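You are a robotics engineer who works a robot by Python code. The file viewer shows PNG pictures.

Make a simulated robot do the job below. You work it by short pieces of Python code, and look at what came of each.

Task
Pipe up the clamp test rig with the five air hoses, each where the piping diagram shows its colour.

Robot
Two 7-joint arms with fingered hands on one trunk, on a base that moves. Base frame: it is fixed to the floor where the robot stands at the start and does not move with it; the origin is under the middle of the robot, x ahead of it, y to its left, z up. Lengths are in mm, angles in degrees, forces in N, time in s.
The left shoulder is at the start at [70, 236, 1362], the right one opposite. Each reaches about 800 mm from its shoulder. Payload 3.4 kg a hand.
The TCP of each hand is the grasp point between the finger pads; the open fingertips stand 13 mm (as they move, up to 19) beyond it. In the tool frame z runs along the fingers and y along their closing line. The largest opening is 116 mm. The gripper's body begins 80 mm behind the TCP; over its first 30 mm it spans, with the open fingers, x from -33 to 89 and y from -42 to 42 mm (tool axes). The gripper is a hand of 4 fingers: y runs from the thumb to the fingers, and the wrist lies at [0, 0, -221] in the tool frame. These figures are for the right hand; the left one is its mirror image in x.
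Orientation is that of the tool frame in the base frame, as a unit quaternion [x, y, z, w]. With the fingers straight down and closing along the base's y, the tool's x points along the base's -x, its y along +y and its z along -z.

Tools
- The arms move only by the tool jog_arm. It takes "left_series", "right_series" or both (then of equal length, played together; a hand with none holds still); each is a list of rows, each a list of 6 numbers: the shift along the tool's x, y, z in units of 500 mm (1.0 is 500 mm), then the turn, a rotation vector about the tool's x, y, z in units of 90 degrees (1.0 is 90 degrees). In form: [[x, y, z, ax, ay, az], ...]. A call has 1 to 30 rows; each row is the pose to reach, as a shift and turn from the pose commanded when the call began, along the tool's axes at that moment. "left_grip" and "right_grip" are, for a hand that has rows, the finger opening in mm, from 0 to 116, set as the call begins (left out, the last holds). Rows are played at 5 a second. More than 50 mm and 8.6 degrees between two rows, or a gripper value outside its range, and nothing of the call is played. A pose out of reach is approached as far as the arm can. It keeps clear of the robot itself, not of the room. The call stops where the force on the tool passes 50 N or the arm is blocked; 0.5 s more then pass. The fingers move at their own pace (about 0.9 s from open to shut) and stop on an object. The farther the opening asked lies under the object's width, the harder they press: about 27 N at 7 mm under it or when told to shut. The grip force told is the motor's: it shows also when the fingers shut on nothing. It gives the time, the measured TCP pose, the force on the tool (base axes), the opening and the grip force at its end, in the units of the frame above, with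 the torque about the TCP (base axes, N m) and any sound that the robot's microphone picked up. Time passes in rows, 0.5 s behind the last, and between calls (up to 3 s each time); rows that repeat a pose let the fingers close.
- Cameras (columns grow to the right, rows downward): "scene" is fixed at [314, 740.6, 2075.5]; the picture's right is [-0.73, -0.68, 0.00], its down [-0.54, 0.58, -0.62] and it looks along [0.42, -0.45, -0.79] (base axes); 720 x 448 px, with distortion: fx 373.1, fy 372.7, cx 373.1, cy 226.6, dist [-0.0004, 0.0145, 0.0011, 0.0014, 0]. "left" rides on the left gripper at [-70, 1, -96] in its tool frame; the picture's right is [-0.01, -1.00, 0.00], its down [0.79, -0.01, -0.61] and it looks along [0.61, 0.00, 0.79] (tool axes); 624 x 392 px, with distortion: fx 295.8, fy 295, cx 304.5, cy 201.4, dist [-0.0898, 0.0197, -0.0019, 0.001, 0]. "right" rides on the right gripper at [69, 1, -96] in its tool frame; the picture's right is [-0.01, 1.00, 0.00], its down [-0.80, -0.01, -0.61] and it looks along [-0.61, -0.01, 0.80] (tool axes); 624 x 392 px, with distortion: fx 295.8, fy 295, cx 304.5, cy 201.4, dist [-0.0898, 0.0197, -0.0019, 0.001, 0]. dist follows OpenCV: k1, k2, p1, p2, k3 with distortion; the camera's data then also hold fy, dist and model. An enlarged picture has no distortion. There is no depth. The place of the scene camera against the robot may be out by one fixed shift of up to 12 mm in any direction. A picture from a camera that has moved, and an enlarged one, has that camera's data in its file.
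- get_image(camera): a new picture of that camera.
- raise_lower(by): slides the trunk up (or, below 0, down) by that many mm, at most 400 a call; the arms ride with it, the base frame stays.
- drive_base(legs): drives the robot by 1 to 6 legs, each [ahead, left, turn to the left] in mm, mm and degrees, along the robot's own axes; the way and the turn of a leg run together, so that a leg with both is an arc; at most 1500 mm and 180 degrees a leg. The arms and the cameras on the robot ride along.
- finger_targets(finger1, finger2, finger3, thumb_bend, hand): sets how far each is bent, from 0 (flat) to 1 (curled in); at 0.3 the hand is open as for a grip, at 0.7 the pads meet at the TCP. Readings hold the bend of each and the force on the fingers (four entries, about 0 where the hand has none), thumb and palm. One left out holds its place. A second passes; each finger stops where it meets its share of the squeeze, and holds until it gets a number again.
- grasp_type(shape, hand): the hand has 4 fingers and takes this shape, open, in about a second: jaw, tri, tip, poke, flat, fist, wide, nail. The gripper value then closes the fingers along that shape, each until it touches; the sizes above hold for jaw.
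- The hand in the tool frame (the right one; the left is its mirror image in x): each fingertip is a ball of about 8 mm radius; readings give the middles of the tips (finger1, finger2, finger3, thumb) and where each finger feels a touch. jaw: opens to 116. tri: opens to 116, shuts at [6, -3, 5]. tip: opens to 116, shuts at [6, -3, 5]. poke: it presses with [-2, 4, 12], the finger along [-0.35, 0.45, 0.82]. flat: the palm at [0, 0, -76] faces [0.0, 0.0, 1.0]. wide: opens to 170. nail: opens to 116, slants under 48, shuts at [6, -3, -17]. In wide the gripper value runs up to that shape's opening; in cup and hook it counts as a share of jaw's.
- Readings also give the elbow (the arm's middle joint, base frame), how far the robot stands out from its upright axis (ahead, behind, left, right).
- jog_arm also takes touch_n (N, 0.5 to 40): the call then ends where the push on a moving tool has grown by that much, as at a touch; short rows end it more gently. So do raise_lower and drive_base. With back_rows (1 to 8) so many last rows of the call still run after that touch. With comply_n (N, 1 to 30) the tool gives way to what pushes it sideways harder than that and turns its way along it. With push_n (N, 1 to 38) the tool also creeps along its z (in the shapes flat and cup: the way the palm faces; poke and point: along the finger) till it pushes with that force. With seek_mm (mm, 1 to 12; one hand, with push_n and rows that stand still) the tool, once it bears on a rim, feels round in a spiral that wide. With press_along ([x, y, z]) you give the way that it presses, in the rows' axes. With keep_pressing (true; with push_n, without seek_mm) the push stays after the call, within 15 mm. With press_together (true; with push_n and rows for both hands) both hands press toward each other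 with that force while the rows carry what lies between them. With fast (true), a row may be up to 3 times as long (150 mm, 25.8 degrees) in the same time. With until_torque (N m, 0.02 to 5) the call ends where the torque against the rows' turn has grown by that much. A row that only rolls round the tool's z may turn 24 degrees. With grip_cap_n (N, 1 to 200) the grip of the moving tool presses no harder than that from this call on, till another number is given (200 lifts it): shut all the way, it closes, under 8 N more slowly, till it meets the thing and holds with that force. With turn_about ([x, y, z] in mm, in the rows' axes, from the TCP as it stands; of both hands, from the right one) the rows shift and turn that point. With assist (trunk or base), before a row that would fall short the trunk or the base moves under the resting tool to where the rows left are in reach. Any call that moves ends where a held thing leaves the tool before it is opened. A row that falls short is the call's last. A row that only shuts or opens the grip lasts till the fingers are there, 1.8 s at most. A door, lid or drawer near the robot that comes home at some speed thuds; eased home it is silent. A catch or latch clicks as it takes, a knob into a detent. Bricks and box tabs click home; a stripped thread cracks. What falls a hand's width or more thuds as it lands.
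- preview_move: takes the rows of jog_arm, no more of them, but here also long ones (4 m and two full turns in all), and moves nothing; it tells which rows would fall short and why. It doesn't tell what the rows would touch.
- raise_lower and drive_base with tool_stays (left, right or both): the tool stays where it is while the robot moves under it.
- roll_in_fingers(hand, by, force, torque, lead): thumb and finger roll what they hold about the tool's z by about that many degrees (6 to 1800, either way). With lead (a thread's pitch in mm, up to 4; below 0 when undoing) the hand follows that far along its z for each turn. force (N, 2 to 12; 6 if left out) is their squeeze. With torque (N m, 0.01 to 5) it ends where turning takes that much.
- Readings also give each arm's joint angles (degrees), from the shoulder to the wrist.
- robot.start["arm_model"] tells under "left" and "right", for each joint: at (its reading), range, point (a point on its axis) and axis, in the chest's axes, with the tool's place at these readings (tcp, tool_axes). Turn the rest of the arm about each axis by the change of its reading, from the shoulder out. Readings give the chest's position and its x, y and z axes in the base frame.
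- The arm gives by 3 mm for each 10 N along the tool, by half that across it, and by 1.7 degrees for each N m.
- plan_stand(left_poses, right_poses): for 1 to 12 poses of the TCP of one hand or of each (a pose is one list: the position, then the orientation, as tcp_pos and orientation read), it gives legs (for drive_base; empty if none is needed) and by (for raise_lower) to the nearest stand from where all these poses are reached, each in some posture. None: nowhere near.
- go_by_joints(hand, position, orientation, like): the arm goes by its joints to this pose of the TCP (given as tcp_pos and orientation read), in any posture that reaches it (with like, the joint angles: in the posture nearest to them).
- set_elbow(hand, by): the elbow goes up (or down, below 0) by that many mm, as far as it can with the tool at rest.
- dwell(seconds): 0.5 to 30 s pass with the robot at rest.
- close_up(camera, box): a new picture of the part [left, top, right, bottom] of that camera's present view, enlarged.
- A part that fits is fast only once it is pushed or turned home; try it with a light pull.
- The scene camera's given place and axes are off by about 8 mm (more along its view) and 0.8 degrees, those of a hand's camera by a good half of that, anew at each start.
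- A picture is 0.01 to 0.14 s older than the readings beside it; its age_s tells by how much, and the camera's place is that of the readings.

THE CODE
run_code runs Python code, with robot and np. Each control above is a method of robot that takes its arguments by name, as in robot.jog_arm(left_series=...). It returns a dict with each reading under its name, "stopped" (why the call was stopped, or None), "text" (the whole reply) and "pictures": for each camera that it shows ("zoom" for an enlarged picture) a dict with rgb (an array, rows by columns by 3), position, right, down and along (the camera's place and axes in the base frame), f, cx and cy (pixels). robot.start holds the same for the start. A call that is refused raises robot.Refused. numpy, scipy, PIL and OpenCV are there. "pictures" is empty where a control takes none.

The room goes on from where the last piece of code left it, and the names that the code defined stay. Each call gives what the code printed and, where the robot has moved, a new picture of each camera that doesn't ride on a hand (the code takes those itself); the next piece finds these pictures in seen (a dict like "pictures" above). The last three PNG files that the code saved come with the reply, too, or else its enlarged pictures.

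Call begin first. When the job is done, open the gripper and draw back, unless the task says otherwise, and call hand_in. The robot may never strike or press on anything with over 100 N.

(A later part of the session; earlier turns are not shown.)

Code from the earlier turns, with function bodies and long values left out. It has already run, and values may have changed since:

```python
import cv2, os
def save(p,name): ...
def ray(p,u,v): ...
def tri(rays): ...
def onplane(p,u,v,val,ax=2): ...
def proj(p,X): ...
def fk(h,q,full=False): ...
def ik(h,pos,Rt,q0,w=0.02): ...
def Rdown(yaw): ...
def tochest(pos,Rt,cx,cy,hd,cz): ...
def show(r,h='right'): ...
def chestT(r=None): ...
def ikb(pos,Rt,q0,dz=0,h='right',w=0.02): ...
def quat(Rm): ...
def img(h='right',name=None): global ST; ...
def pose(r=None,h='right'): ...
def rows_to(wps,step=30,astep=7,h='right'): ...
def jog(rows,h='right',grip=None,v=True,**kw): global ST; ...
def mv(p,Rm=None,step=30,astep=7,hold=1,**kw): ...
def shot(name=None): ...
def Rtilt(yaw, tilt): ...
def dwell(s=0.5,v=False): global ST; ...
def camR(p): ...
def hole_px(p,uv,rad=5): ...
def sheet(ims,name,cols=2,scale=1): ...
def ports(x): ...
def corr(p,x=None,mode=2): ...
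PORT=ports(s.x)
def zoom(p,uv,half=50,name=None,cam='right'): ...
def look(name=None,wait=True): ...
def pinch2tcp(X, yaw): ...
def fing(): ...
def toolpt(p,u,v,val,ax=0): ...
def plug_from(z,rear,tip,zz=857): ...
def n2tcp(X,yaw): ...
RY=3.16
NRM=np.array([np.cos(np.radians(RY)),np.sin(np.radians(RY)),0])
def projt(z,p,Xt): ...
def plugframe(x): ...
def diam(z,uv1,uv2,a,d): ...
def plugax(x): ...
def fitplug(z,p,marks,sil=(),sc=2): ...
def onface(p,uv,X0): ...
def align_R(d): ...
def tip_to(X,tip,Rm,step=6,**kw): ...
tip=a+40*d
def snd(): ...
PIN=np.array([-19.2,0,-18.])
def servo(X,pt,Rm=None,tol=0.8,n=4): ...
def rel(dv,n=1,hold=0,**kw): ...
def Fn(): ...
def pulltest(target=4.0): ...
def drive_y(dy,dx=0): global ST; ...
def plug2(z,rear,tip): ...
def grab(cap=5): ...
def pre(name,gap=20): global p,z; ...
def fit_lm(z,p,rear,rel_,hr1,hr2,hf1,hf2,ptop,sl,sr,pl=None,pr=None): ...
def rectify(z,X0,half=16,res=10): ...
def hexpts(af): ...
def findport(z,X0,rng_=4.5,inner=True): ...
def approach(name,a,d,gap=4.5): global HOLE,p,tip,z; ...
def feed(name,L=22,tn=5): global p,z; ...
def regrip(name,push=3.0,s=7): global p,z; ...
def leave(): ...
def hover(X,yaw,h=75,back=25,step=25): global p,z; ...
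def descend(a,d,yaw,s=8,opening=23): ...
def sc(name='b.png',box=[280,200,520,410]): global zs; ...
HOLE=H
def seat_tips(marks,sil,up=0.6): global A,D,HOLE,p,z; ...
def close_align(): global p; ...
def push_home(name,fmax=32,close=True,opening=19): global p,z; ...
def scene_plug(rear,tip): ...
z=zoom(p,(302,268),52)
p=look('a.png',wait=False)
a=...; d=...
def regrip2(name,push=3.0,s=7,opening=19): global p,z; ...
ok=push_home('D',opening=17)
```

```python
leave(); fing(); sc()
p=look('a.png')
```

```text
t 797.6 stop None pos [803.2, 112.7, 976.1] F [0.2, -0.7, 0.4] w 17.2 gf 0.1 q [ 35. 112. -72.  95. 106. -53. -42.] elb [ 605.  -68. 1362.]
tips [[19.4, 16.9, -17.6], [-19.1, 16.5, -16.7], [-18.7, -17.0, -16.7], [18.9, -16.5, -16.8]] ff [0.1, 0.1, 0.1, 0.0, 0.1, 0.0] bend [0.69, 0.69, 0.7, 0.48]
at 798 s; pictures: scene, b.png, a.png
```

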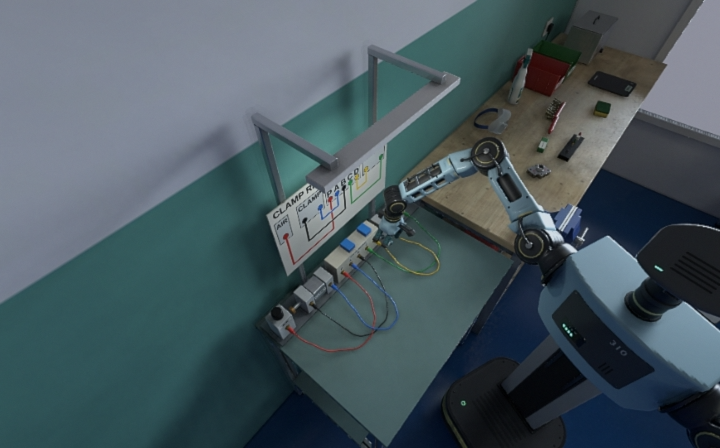

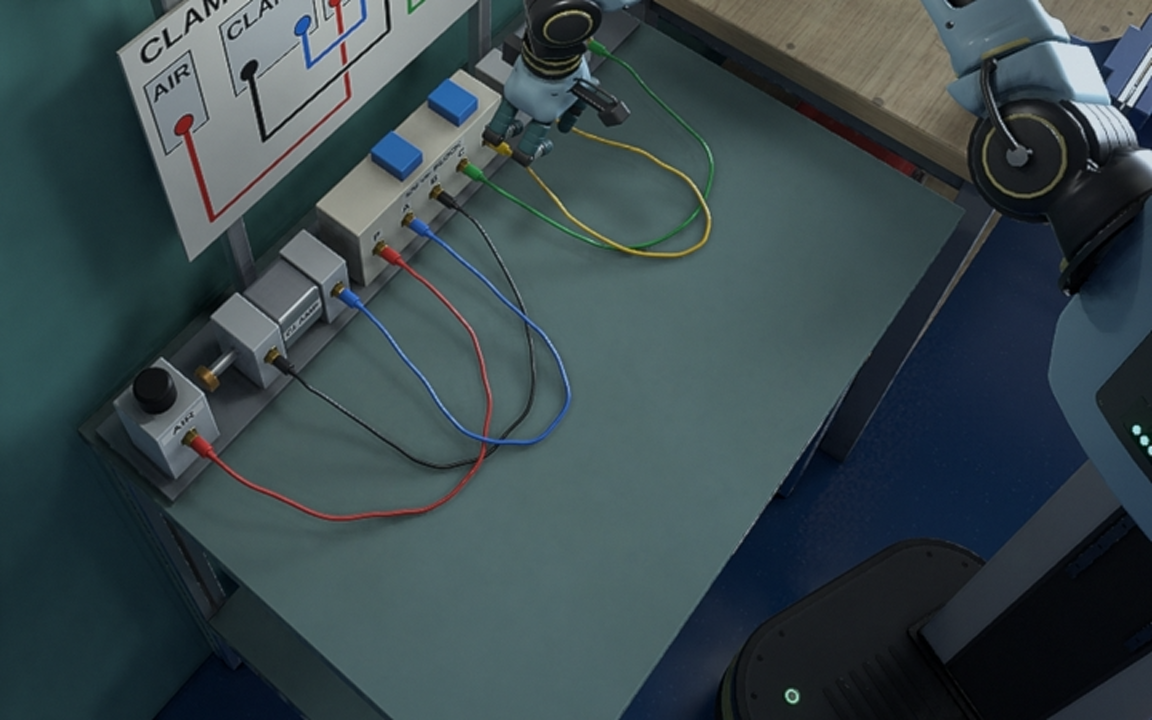

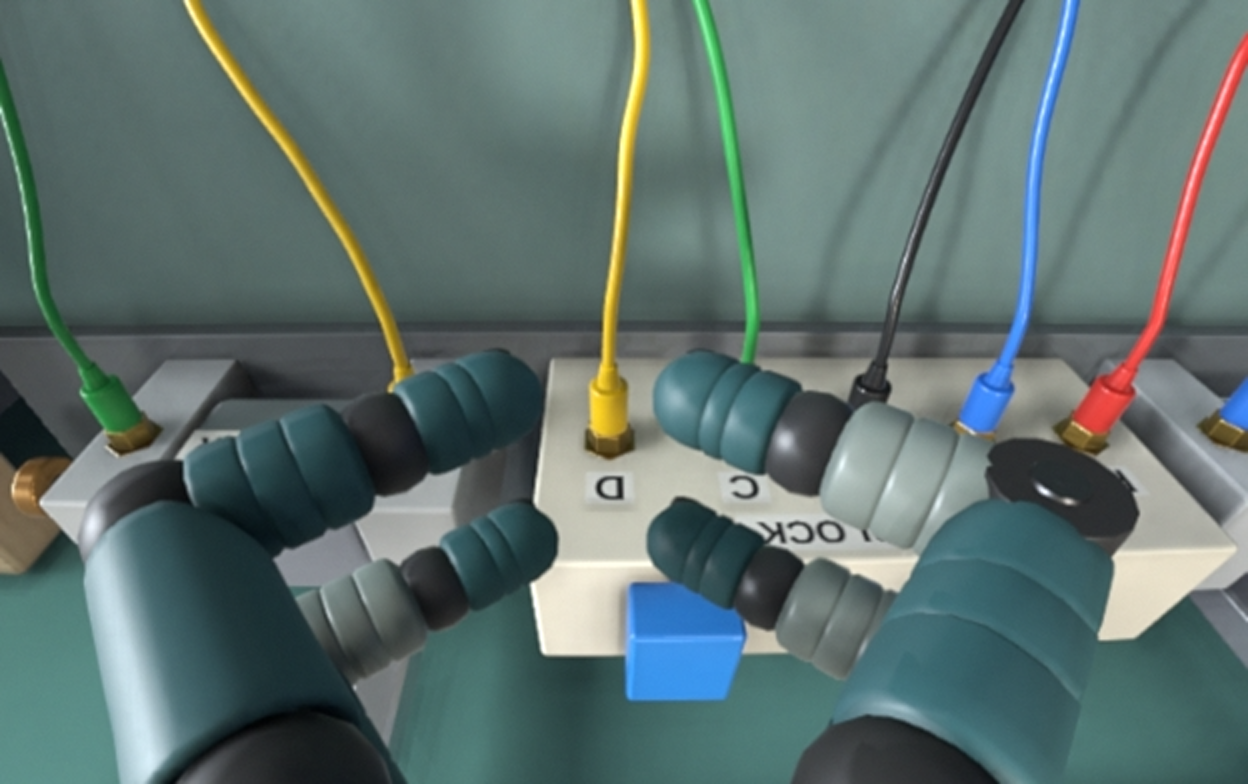

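```python
mv([740,113,1010],Rdown(RY))
r=robot.grasp_type(shape='jaw',hand='right'); print(r['text'][:600])
p=look('a.png')
zs=robot.close_up(camera='scene',box=[255,130,405,285])['pictures']['zoom']
from PIL import Image
Image.fromarray(zs['rgb']).resize((900,930)).save('b.png')
```

```text
t 799.3 stop None pos [739.8, 114.1, 1008.5] F [-0.2, -0.2, 0.9] w 17.2 gf 0.2 q [ 36. 122. -71. 110. 108. -55. -35.] elb [ 579.  -87. 1397.]
clock: 800.2
left_tcp_pos: [-36.1, 445.8, 1459.1]
left_orientation: [-0.577, 0.817, 0.0, 0.0]
left_wrist_force: [0.4, 0.2, 0.3]
left_torque: [-0.02, 0.0, 0.0]
left_width: 115.0
left_gripper_force: 0.0
left_shape: jaw
left_bend: [0.3, 0.3, 0.3, 0.31]
left_finger forces: [0.0, 0.0, 0.0, 0.0, 0.0, 0.0]
left_fingertips: [[-18.5, 65.0, 4.6], [18.5, 66.5, 3.9], [18.5, -66.0, 4.8], [-19.4, -66.2, 3.2]]
left_joint angles: [9.9, 145.8, 28.2, 89.2, -26.6, 115.1, -64.8]
left_elbow: [-213.2, 247.0, 1528.7]
right_tcp_pos: [739.6, 114.3, 1008.6]
right_orientation: [-0.026, 1.0, -0.001, -0.001]
right_wrist_f
at 801 s; pictures: scene, a.png, b.png
```

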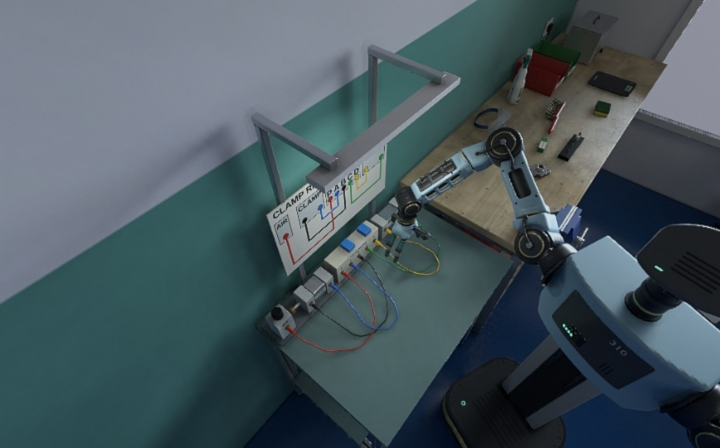

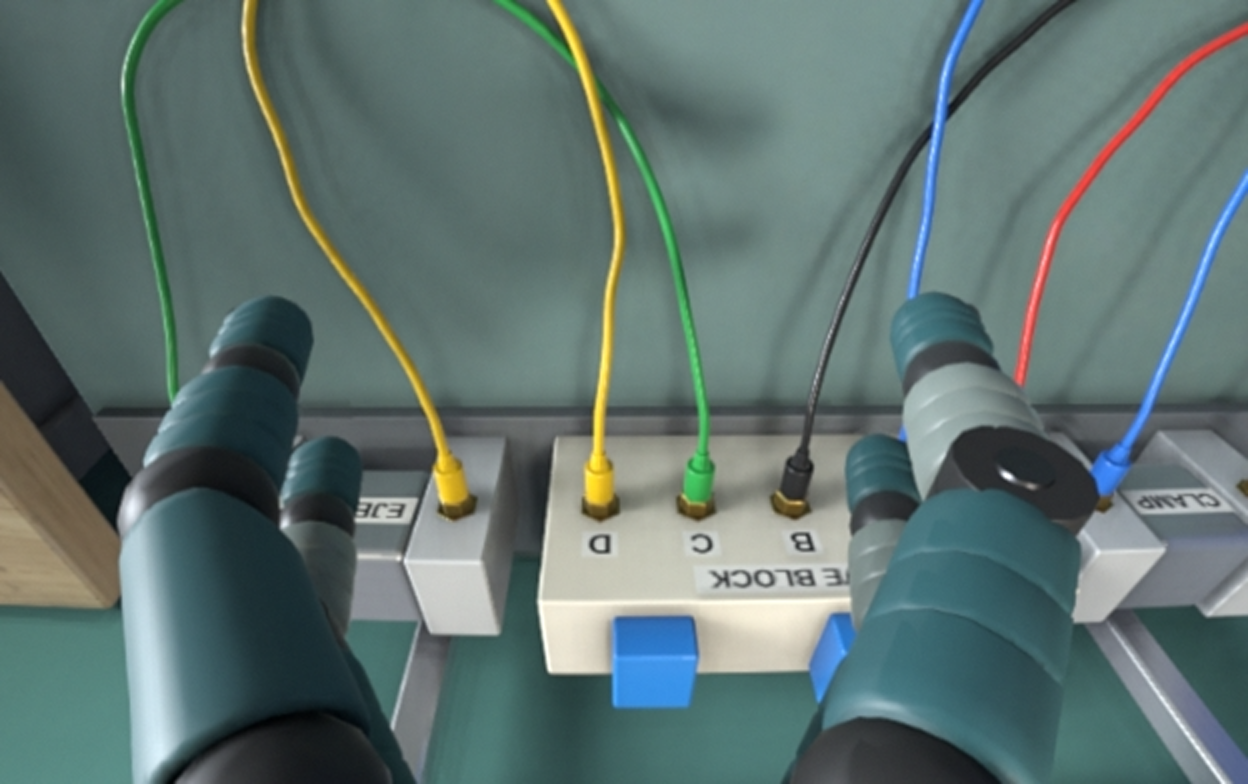

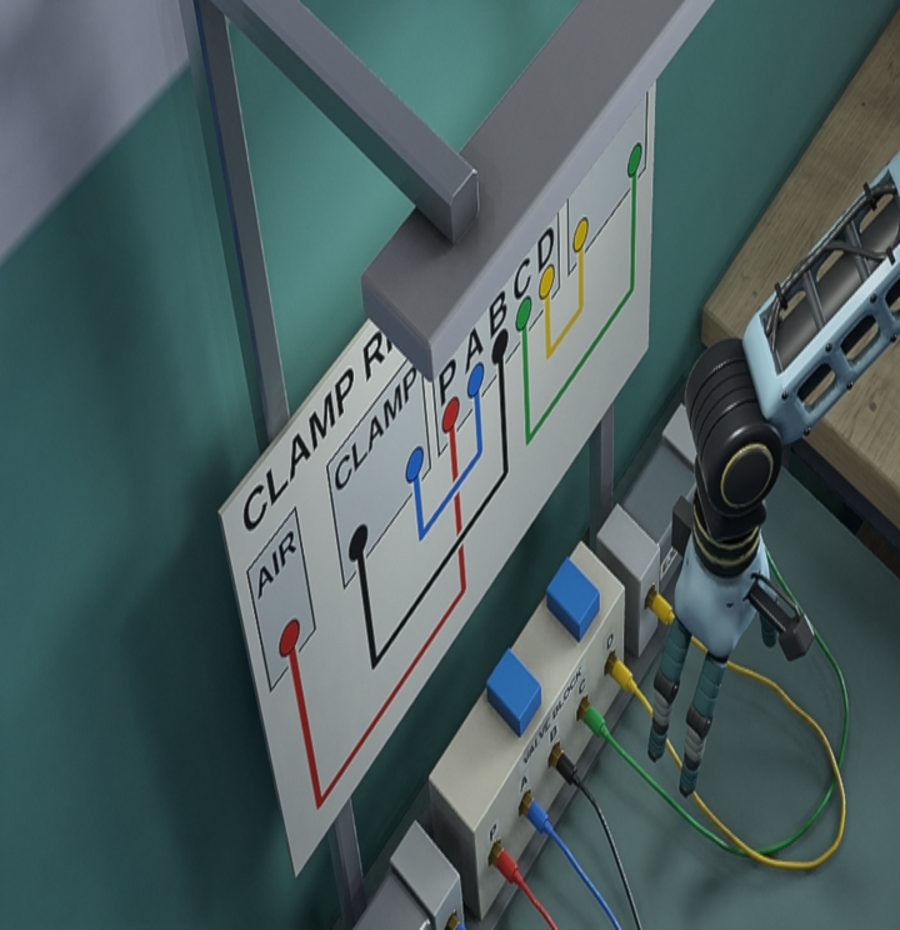

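```python
def proj(pic,X):
    v=np.array(X,float)-np.array(pic['position']); x=v@np.array(pic['right']); y=v@np.array(pic['down']); w=v@np.array(pic['along'])
    return (pic['cx']+pic['f']*x/w, pic['cy']+pic['f']*y/w)
ims=[]
for names,y in ((('E2','E1'),-8),(('D','C'),140),(('B','A'),230),(('P','C2'),325)):
    mv([755,y,1005],Rdown(RY))
    p=look()
    for n in names:
        u,v=proj(p,PORT[n]-NRM*12)
        ims.append(zoom(p,(int(u),int(v)),30))
sheet(ims[:4],'a.png'); sheet(ims[4:],'b.png')
```

```text
t 802.4 stop None pos [754.6, -8.3, 1004.5] F [-0.2, 0.0, -0.1] w 115.4 gf 0.1 q [ 44. 132. -90. 106. 116. -50. -59.] elb [ 542. -126. 1415.]
t 804.7 stop None pos [754.5, 141.5, 1004.6] F [0.9, -0.7, 0.3] w 115.4 gf 0.0 q [ 35. 116. -66. 105. 105. -58. -33.] elb [ 597.  -74. 1380.]
t 806.6 stop None pos [754.4, 229.8, 1006.0] F [0.0, 0.2, -0.8] w 115.4 gf 0.1 q [ 33.  99. -51.  97.  96. -72. -23.] elb [ 627.  -31. 1319.]
t 808.7 stop None pos [755.2, 323.5, 1004.9] F [0.8, -0.3, -0.1] w 115.4 gf 0.0 q [ 42.  75. -43.  83.  79. -88. -20.] elb [ 642.   44. 1241.]
at 809 s; pictures: scene, a.png, b.png
```

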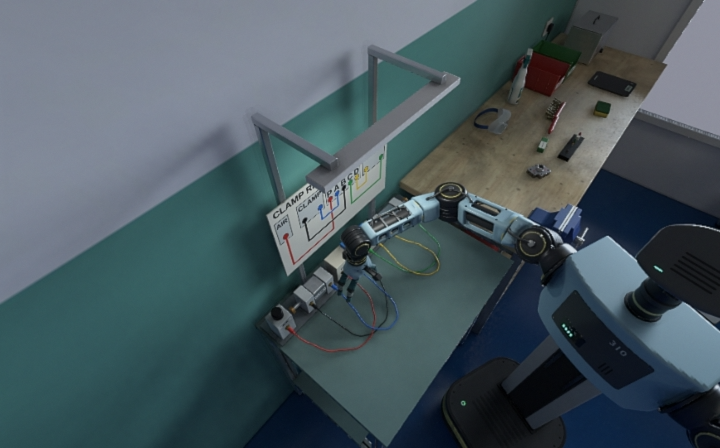

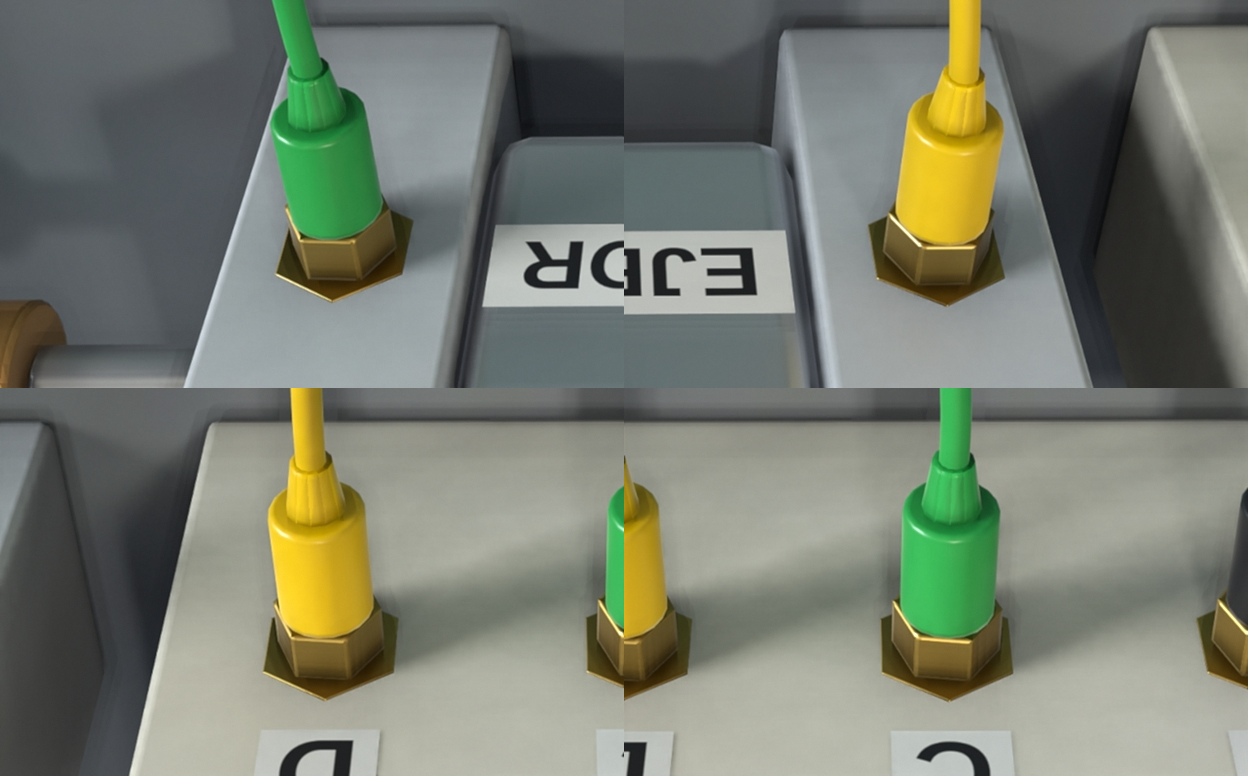

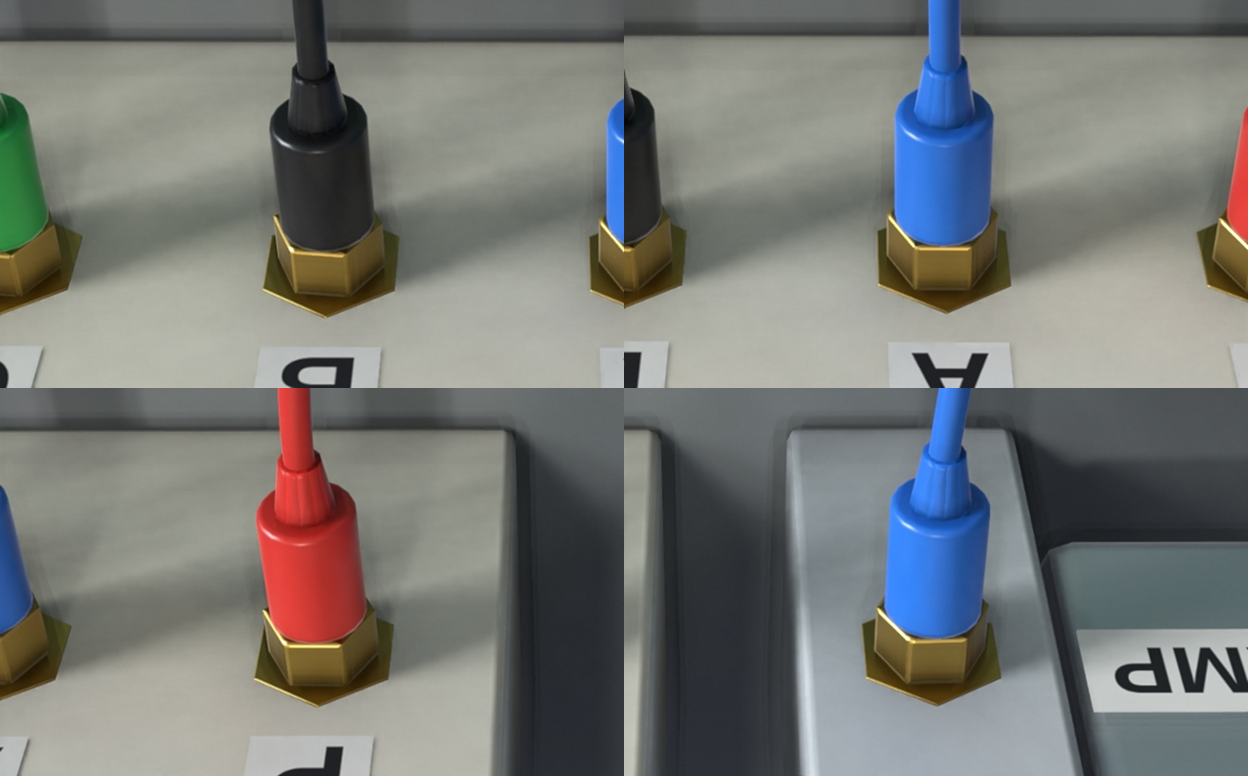

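```python
mv([720,385,1010],Rdown(RY+20))
p=look()
ims=[]
for n in ('C1','AIR'):
    u,v=proj(p,PORT[n]-NRM*12); print(u,v)
    ims.append(zoom(p,(int(u),int(v)),26))
ims.append(p)
sheet(ims,'a.png')
```

```text
t 811.2 stop None pos [720.0, 385.2, 1008.4] F [0.2, -0.3, 0.0] w 115.4 gf 0.0 q [ 50.  63. -45.  79.  72. -94. -35.] elb [ 632.   92. 1220.]
320.13393268338956 256.68819417657045
418.86278431505053 281.32088730083206
at 812 s; pictures: scene, a.png
```

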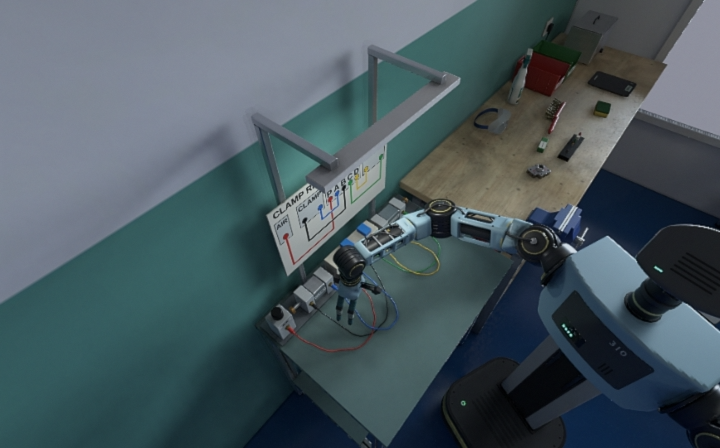

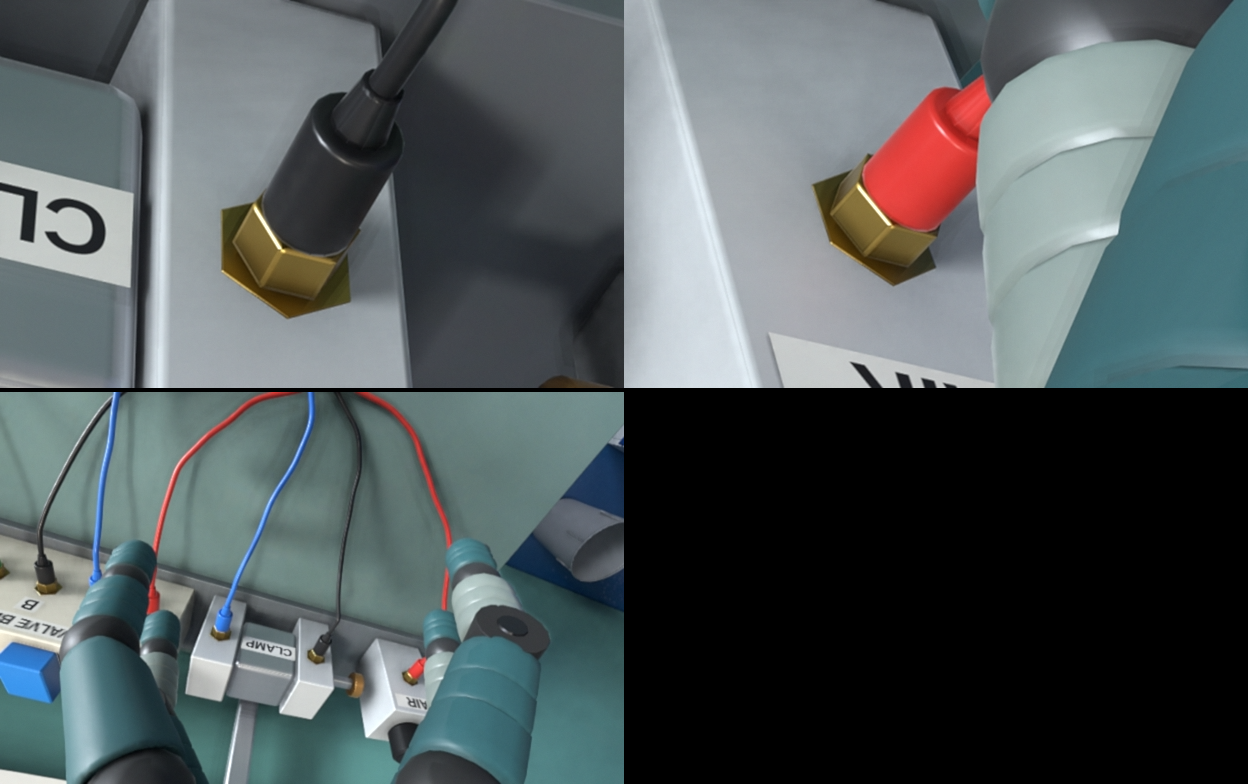

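```python
mv([680,300,1070],Rdown(RY))
mv([590,250,1100],Rdown(RY))
r=robot.dwell(seconds=3); print(r.get('heard'), r['right_width'], r['right_tcp_pos'], r['right_wrist_force'])
sc()
```

```text
t 813.3 stop None pos [680.6, 300.1, 1069.4] F [-0.2, -0.5, -0.2] w 115.4 gf 0.0 q [ 40.  89. -39. 107.  89. -91.  -5.] elb [ 639.   -5. 1289.]
t 814.9 stop None pos [590.1, 250.5, 1101.5] F [-0.3, 0.0, -0.4] w 115.4 gf 0.0 q [ 44. 105. -42. 131. 100. -84.   7.] elb [ 615.  -56. 1345.]
None 115.4 [589.9, 250.4, 1101.5] [0.4, -0.8, -0.7]
at 818 s; pictures: scene, b.png
```

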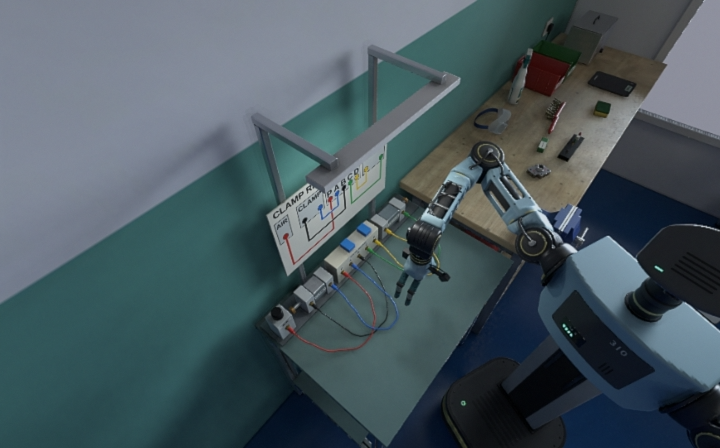

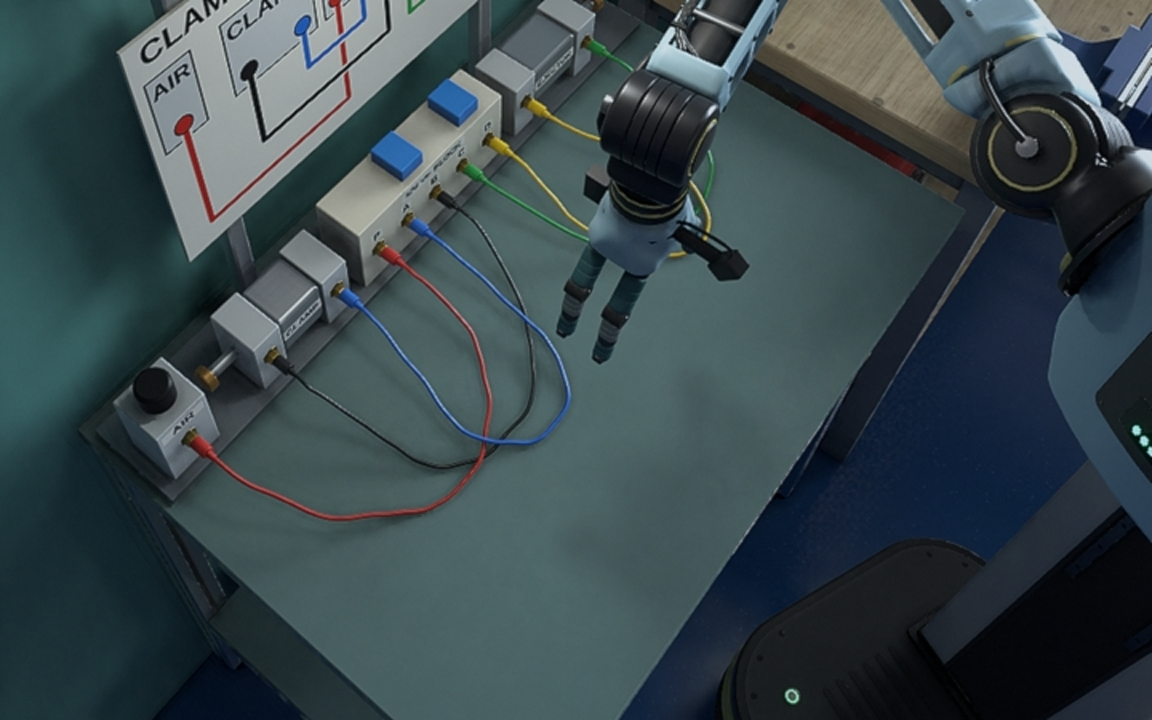

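Request:
hand_in()

```text
Handed in.
```

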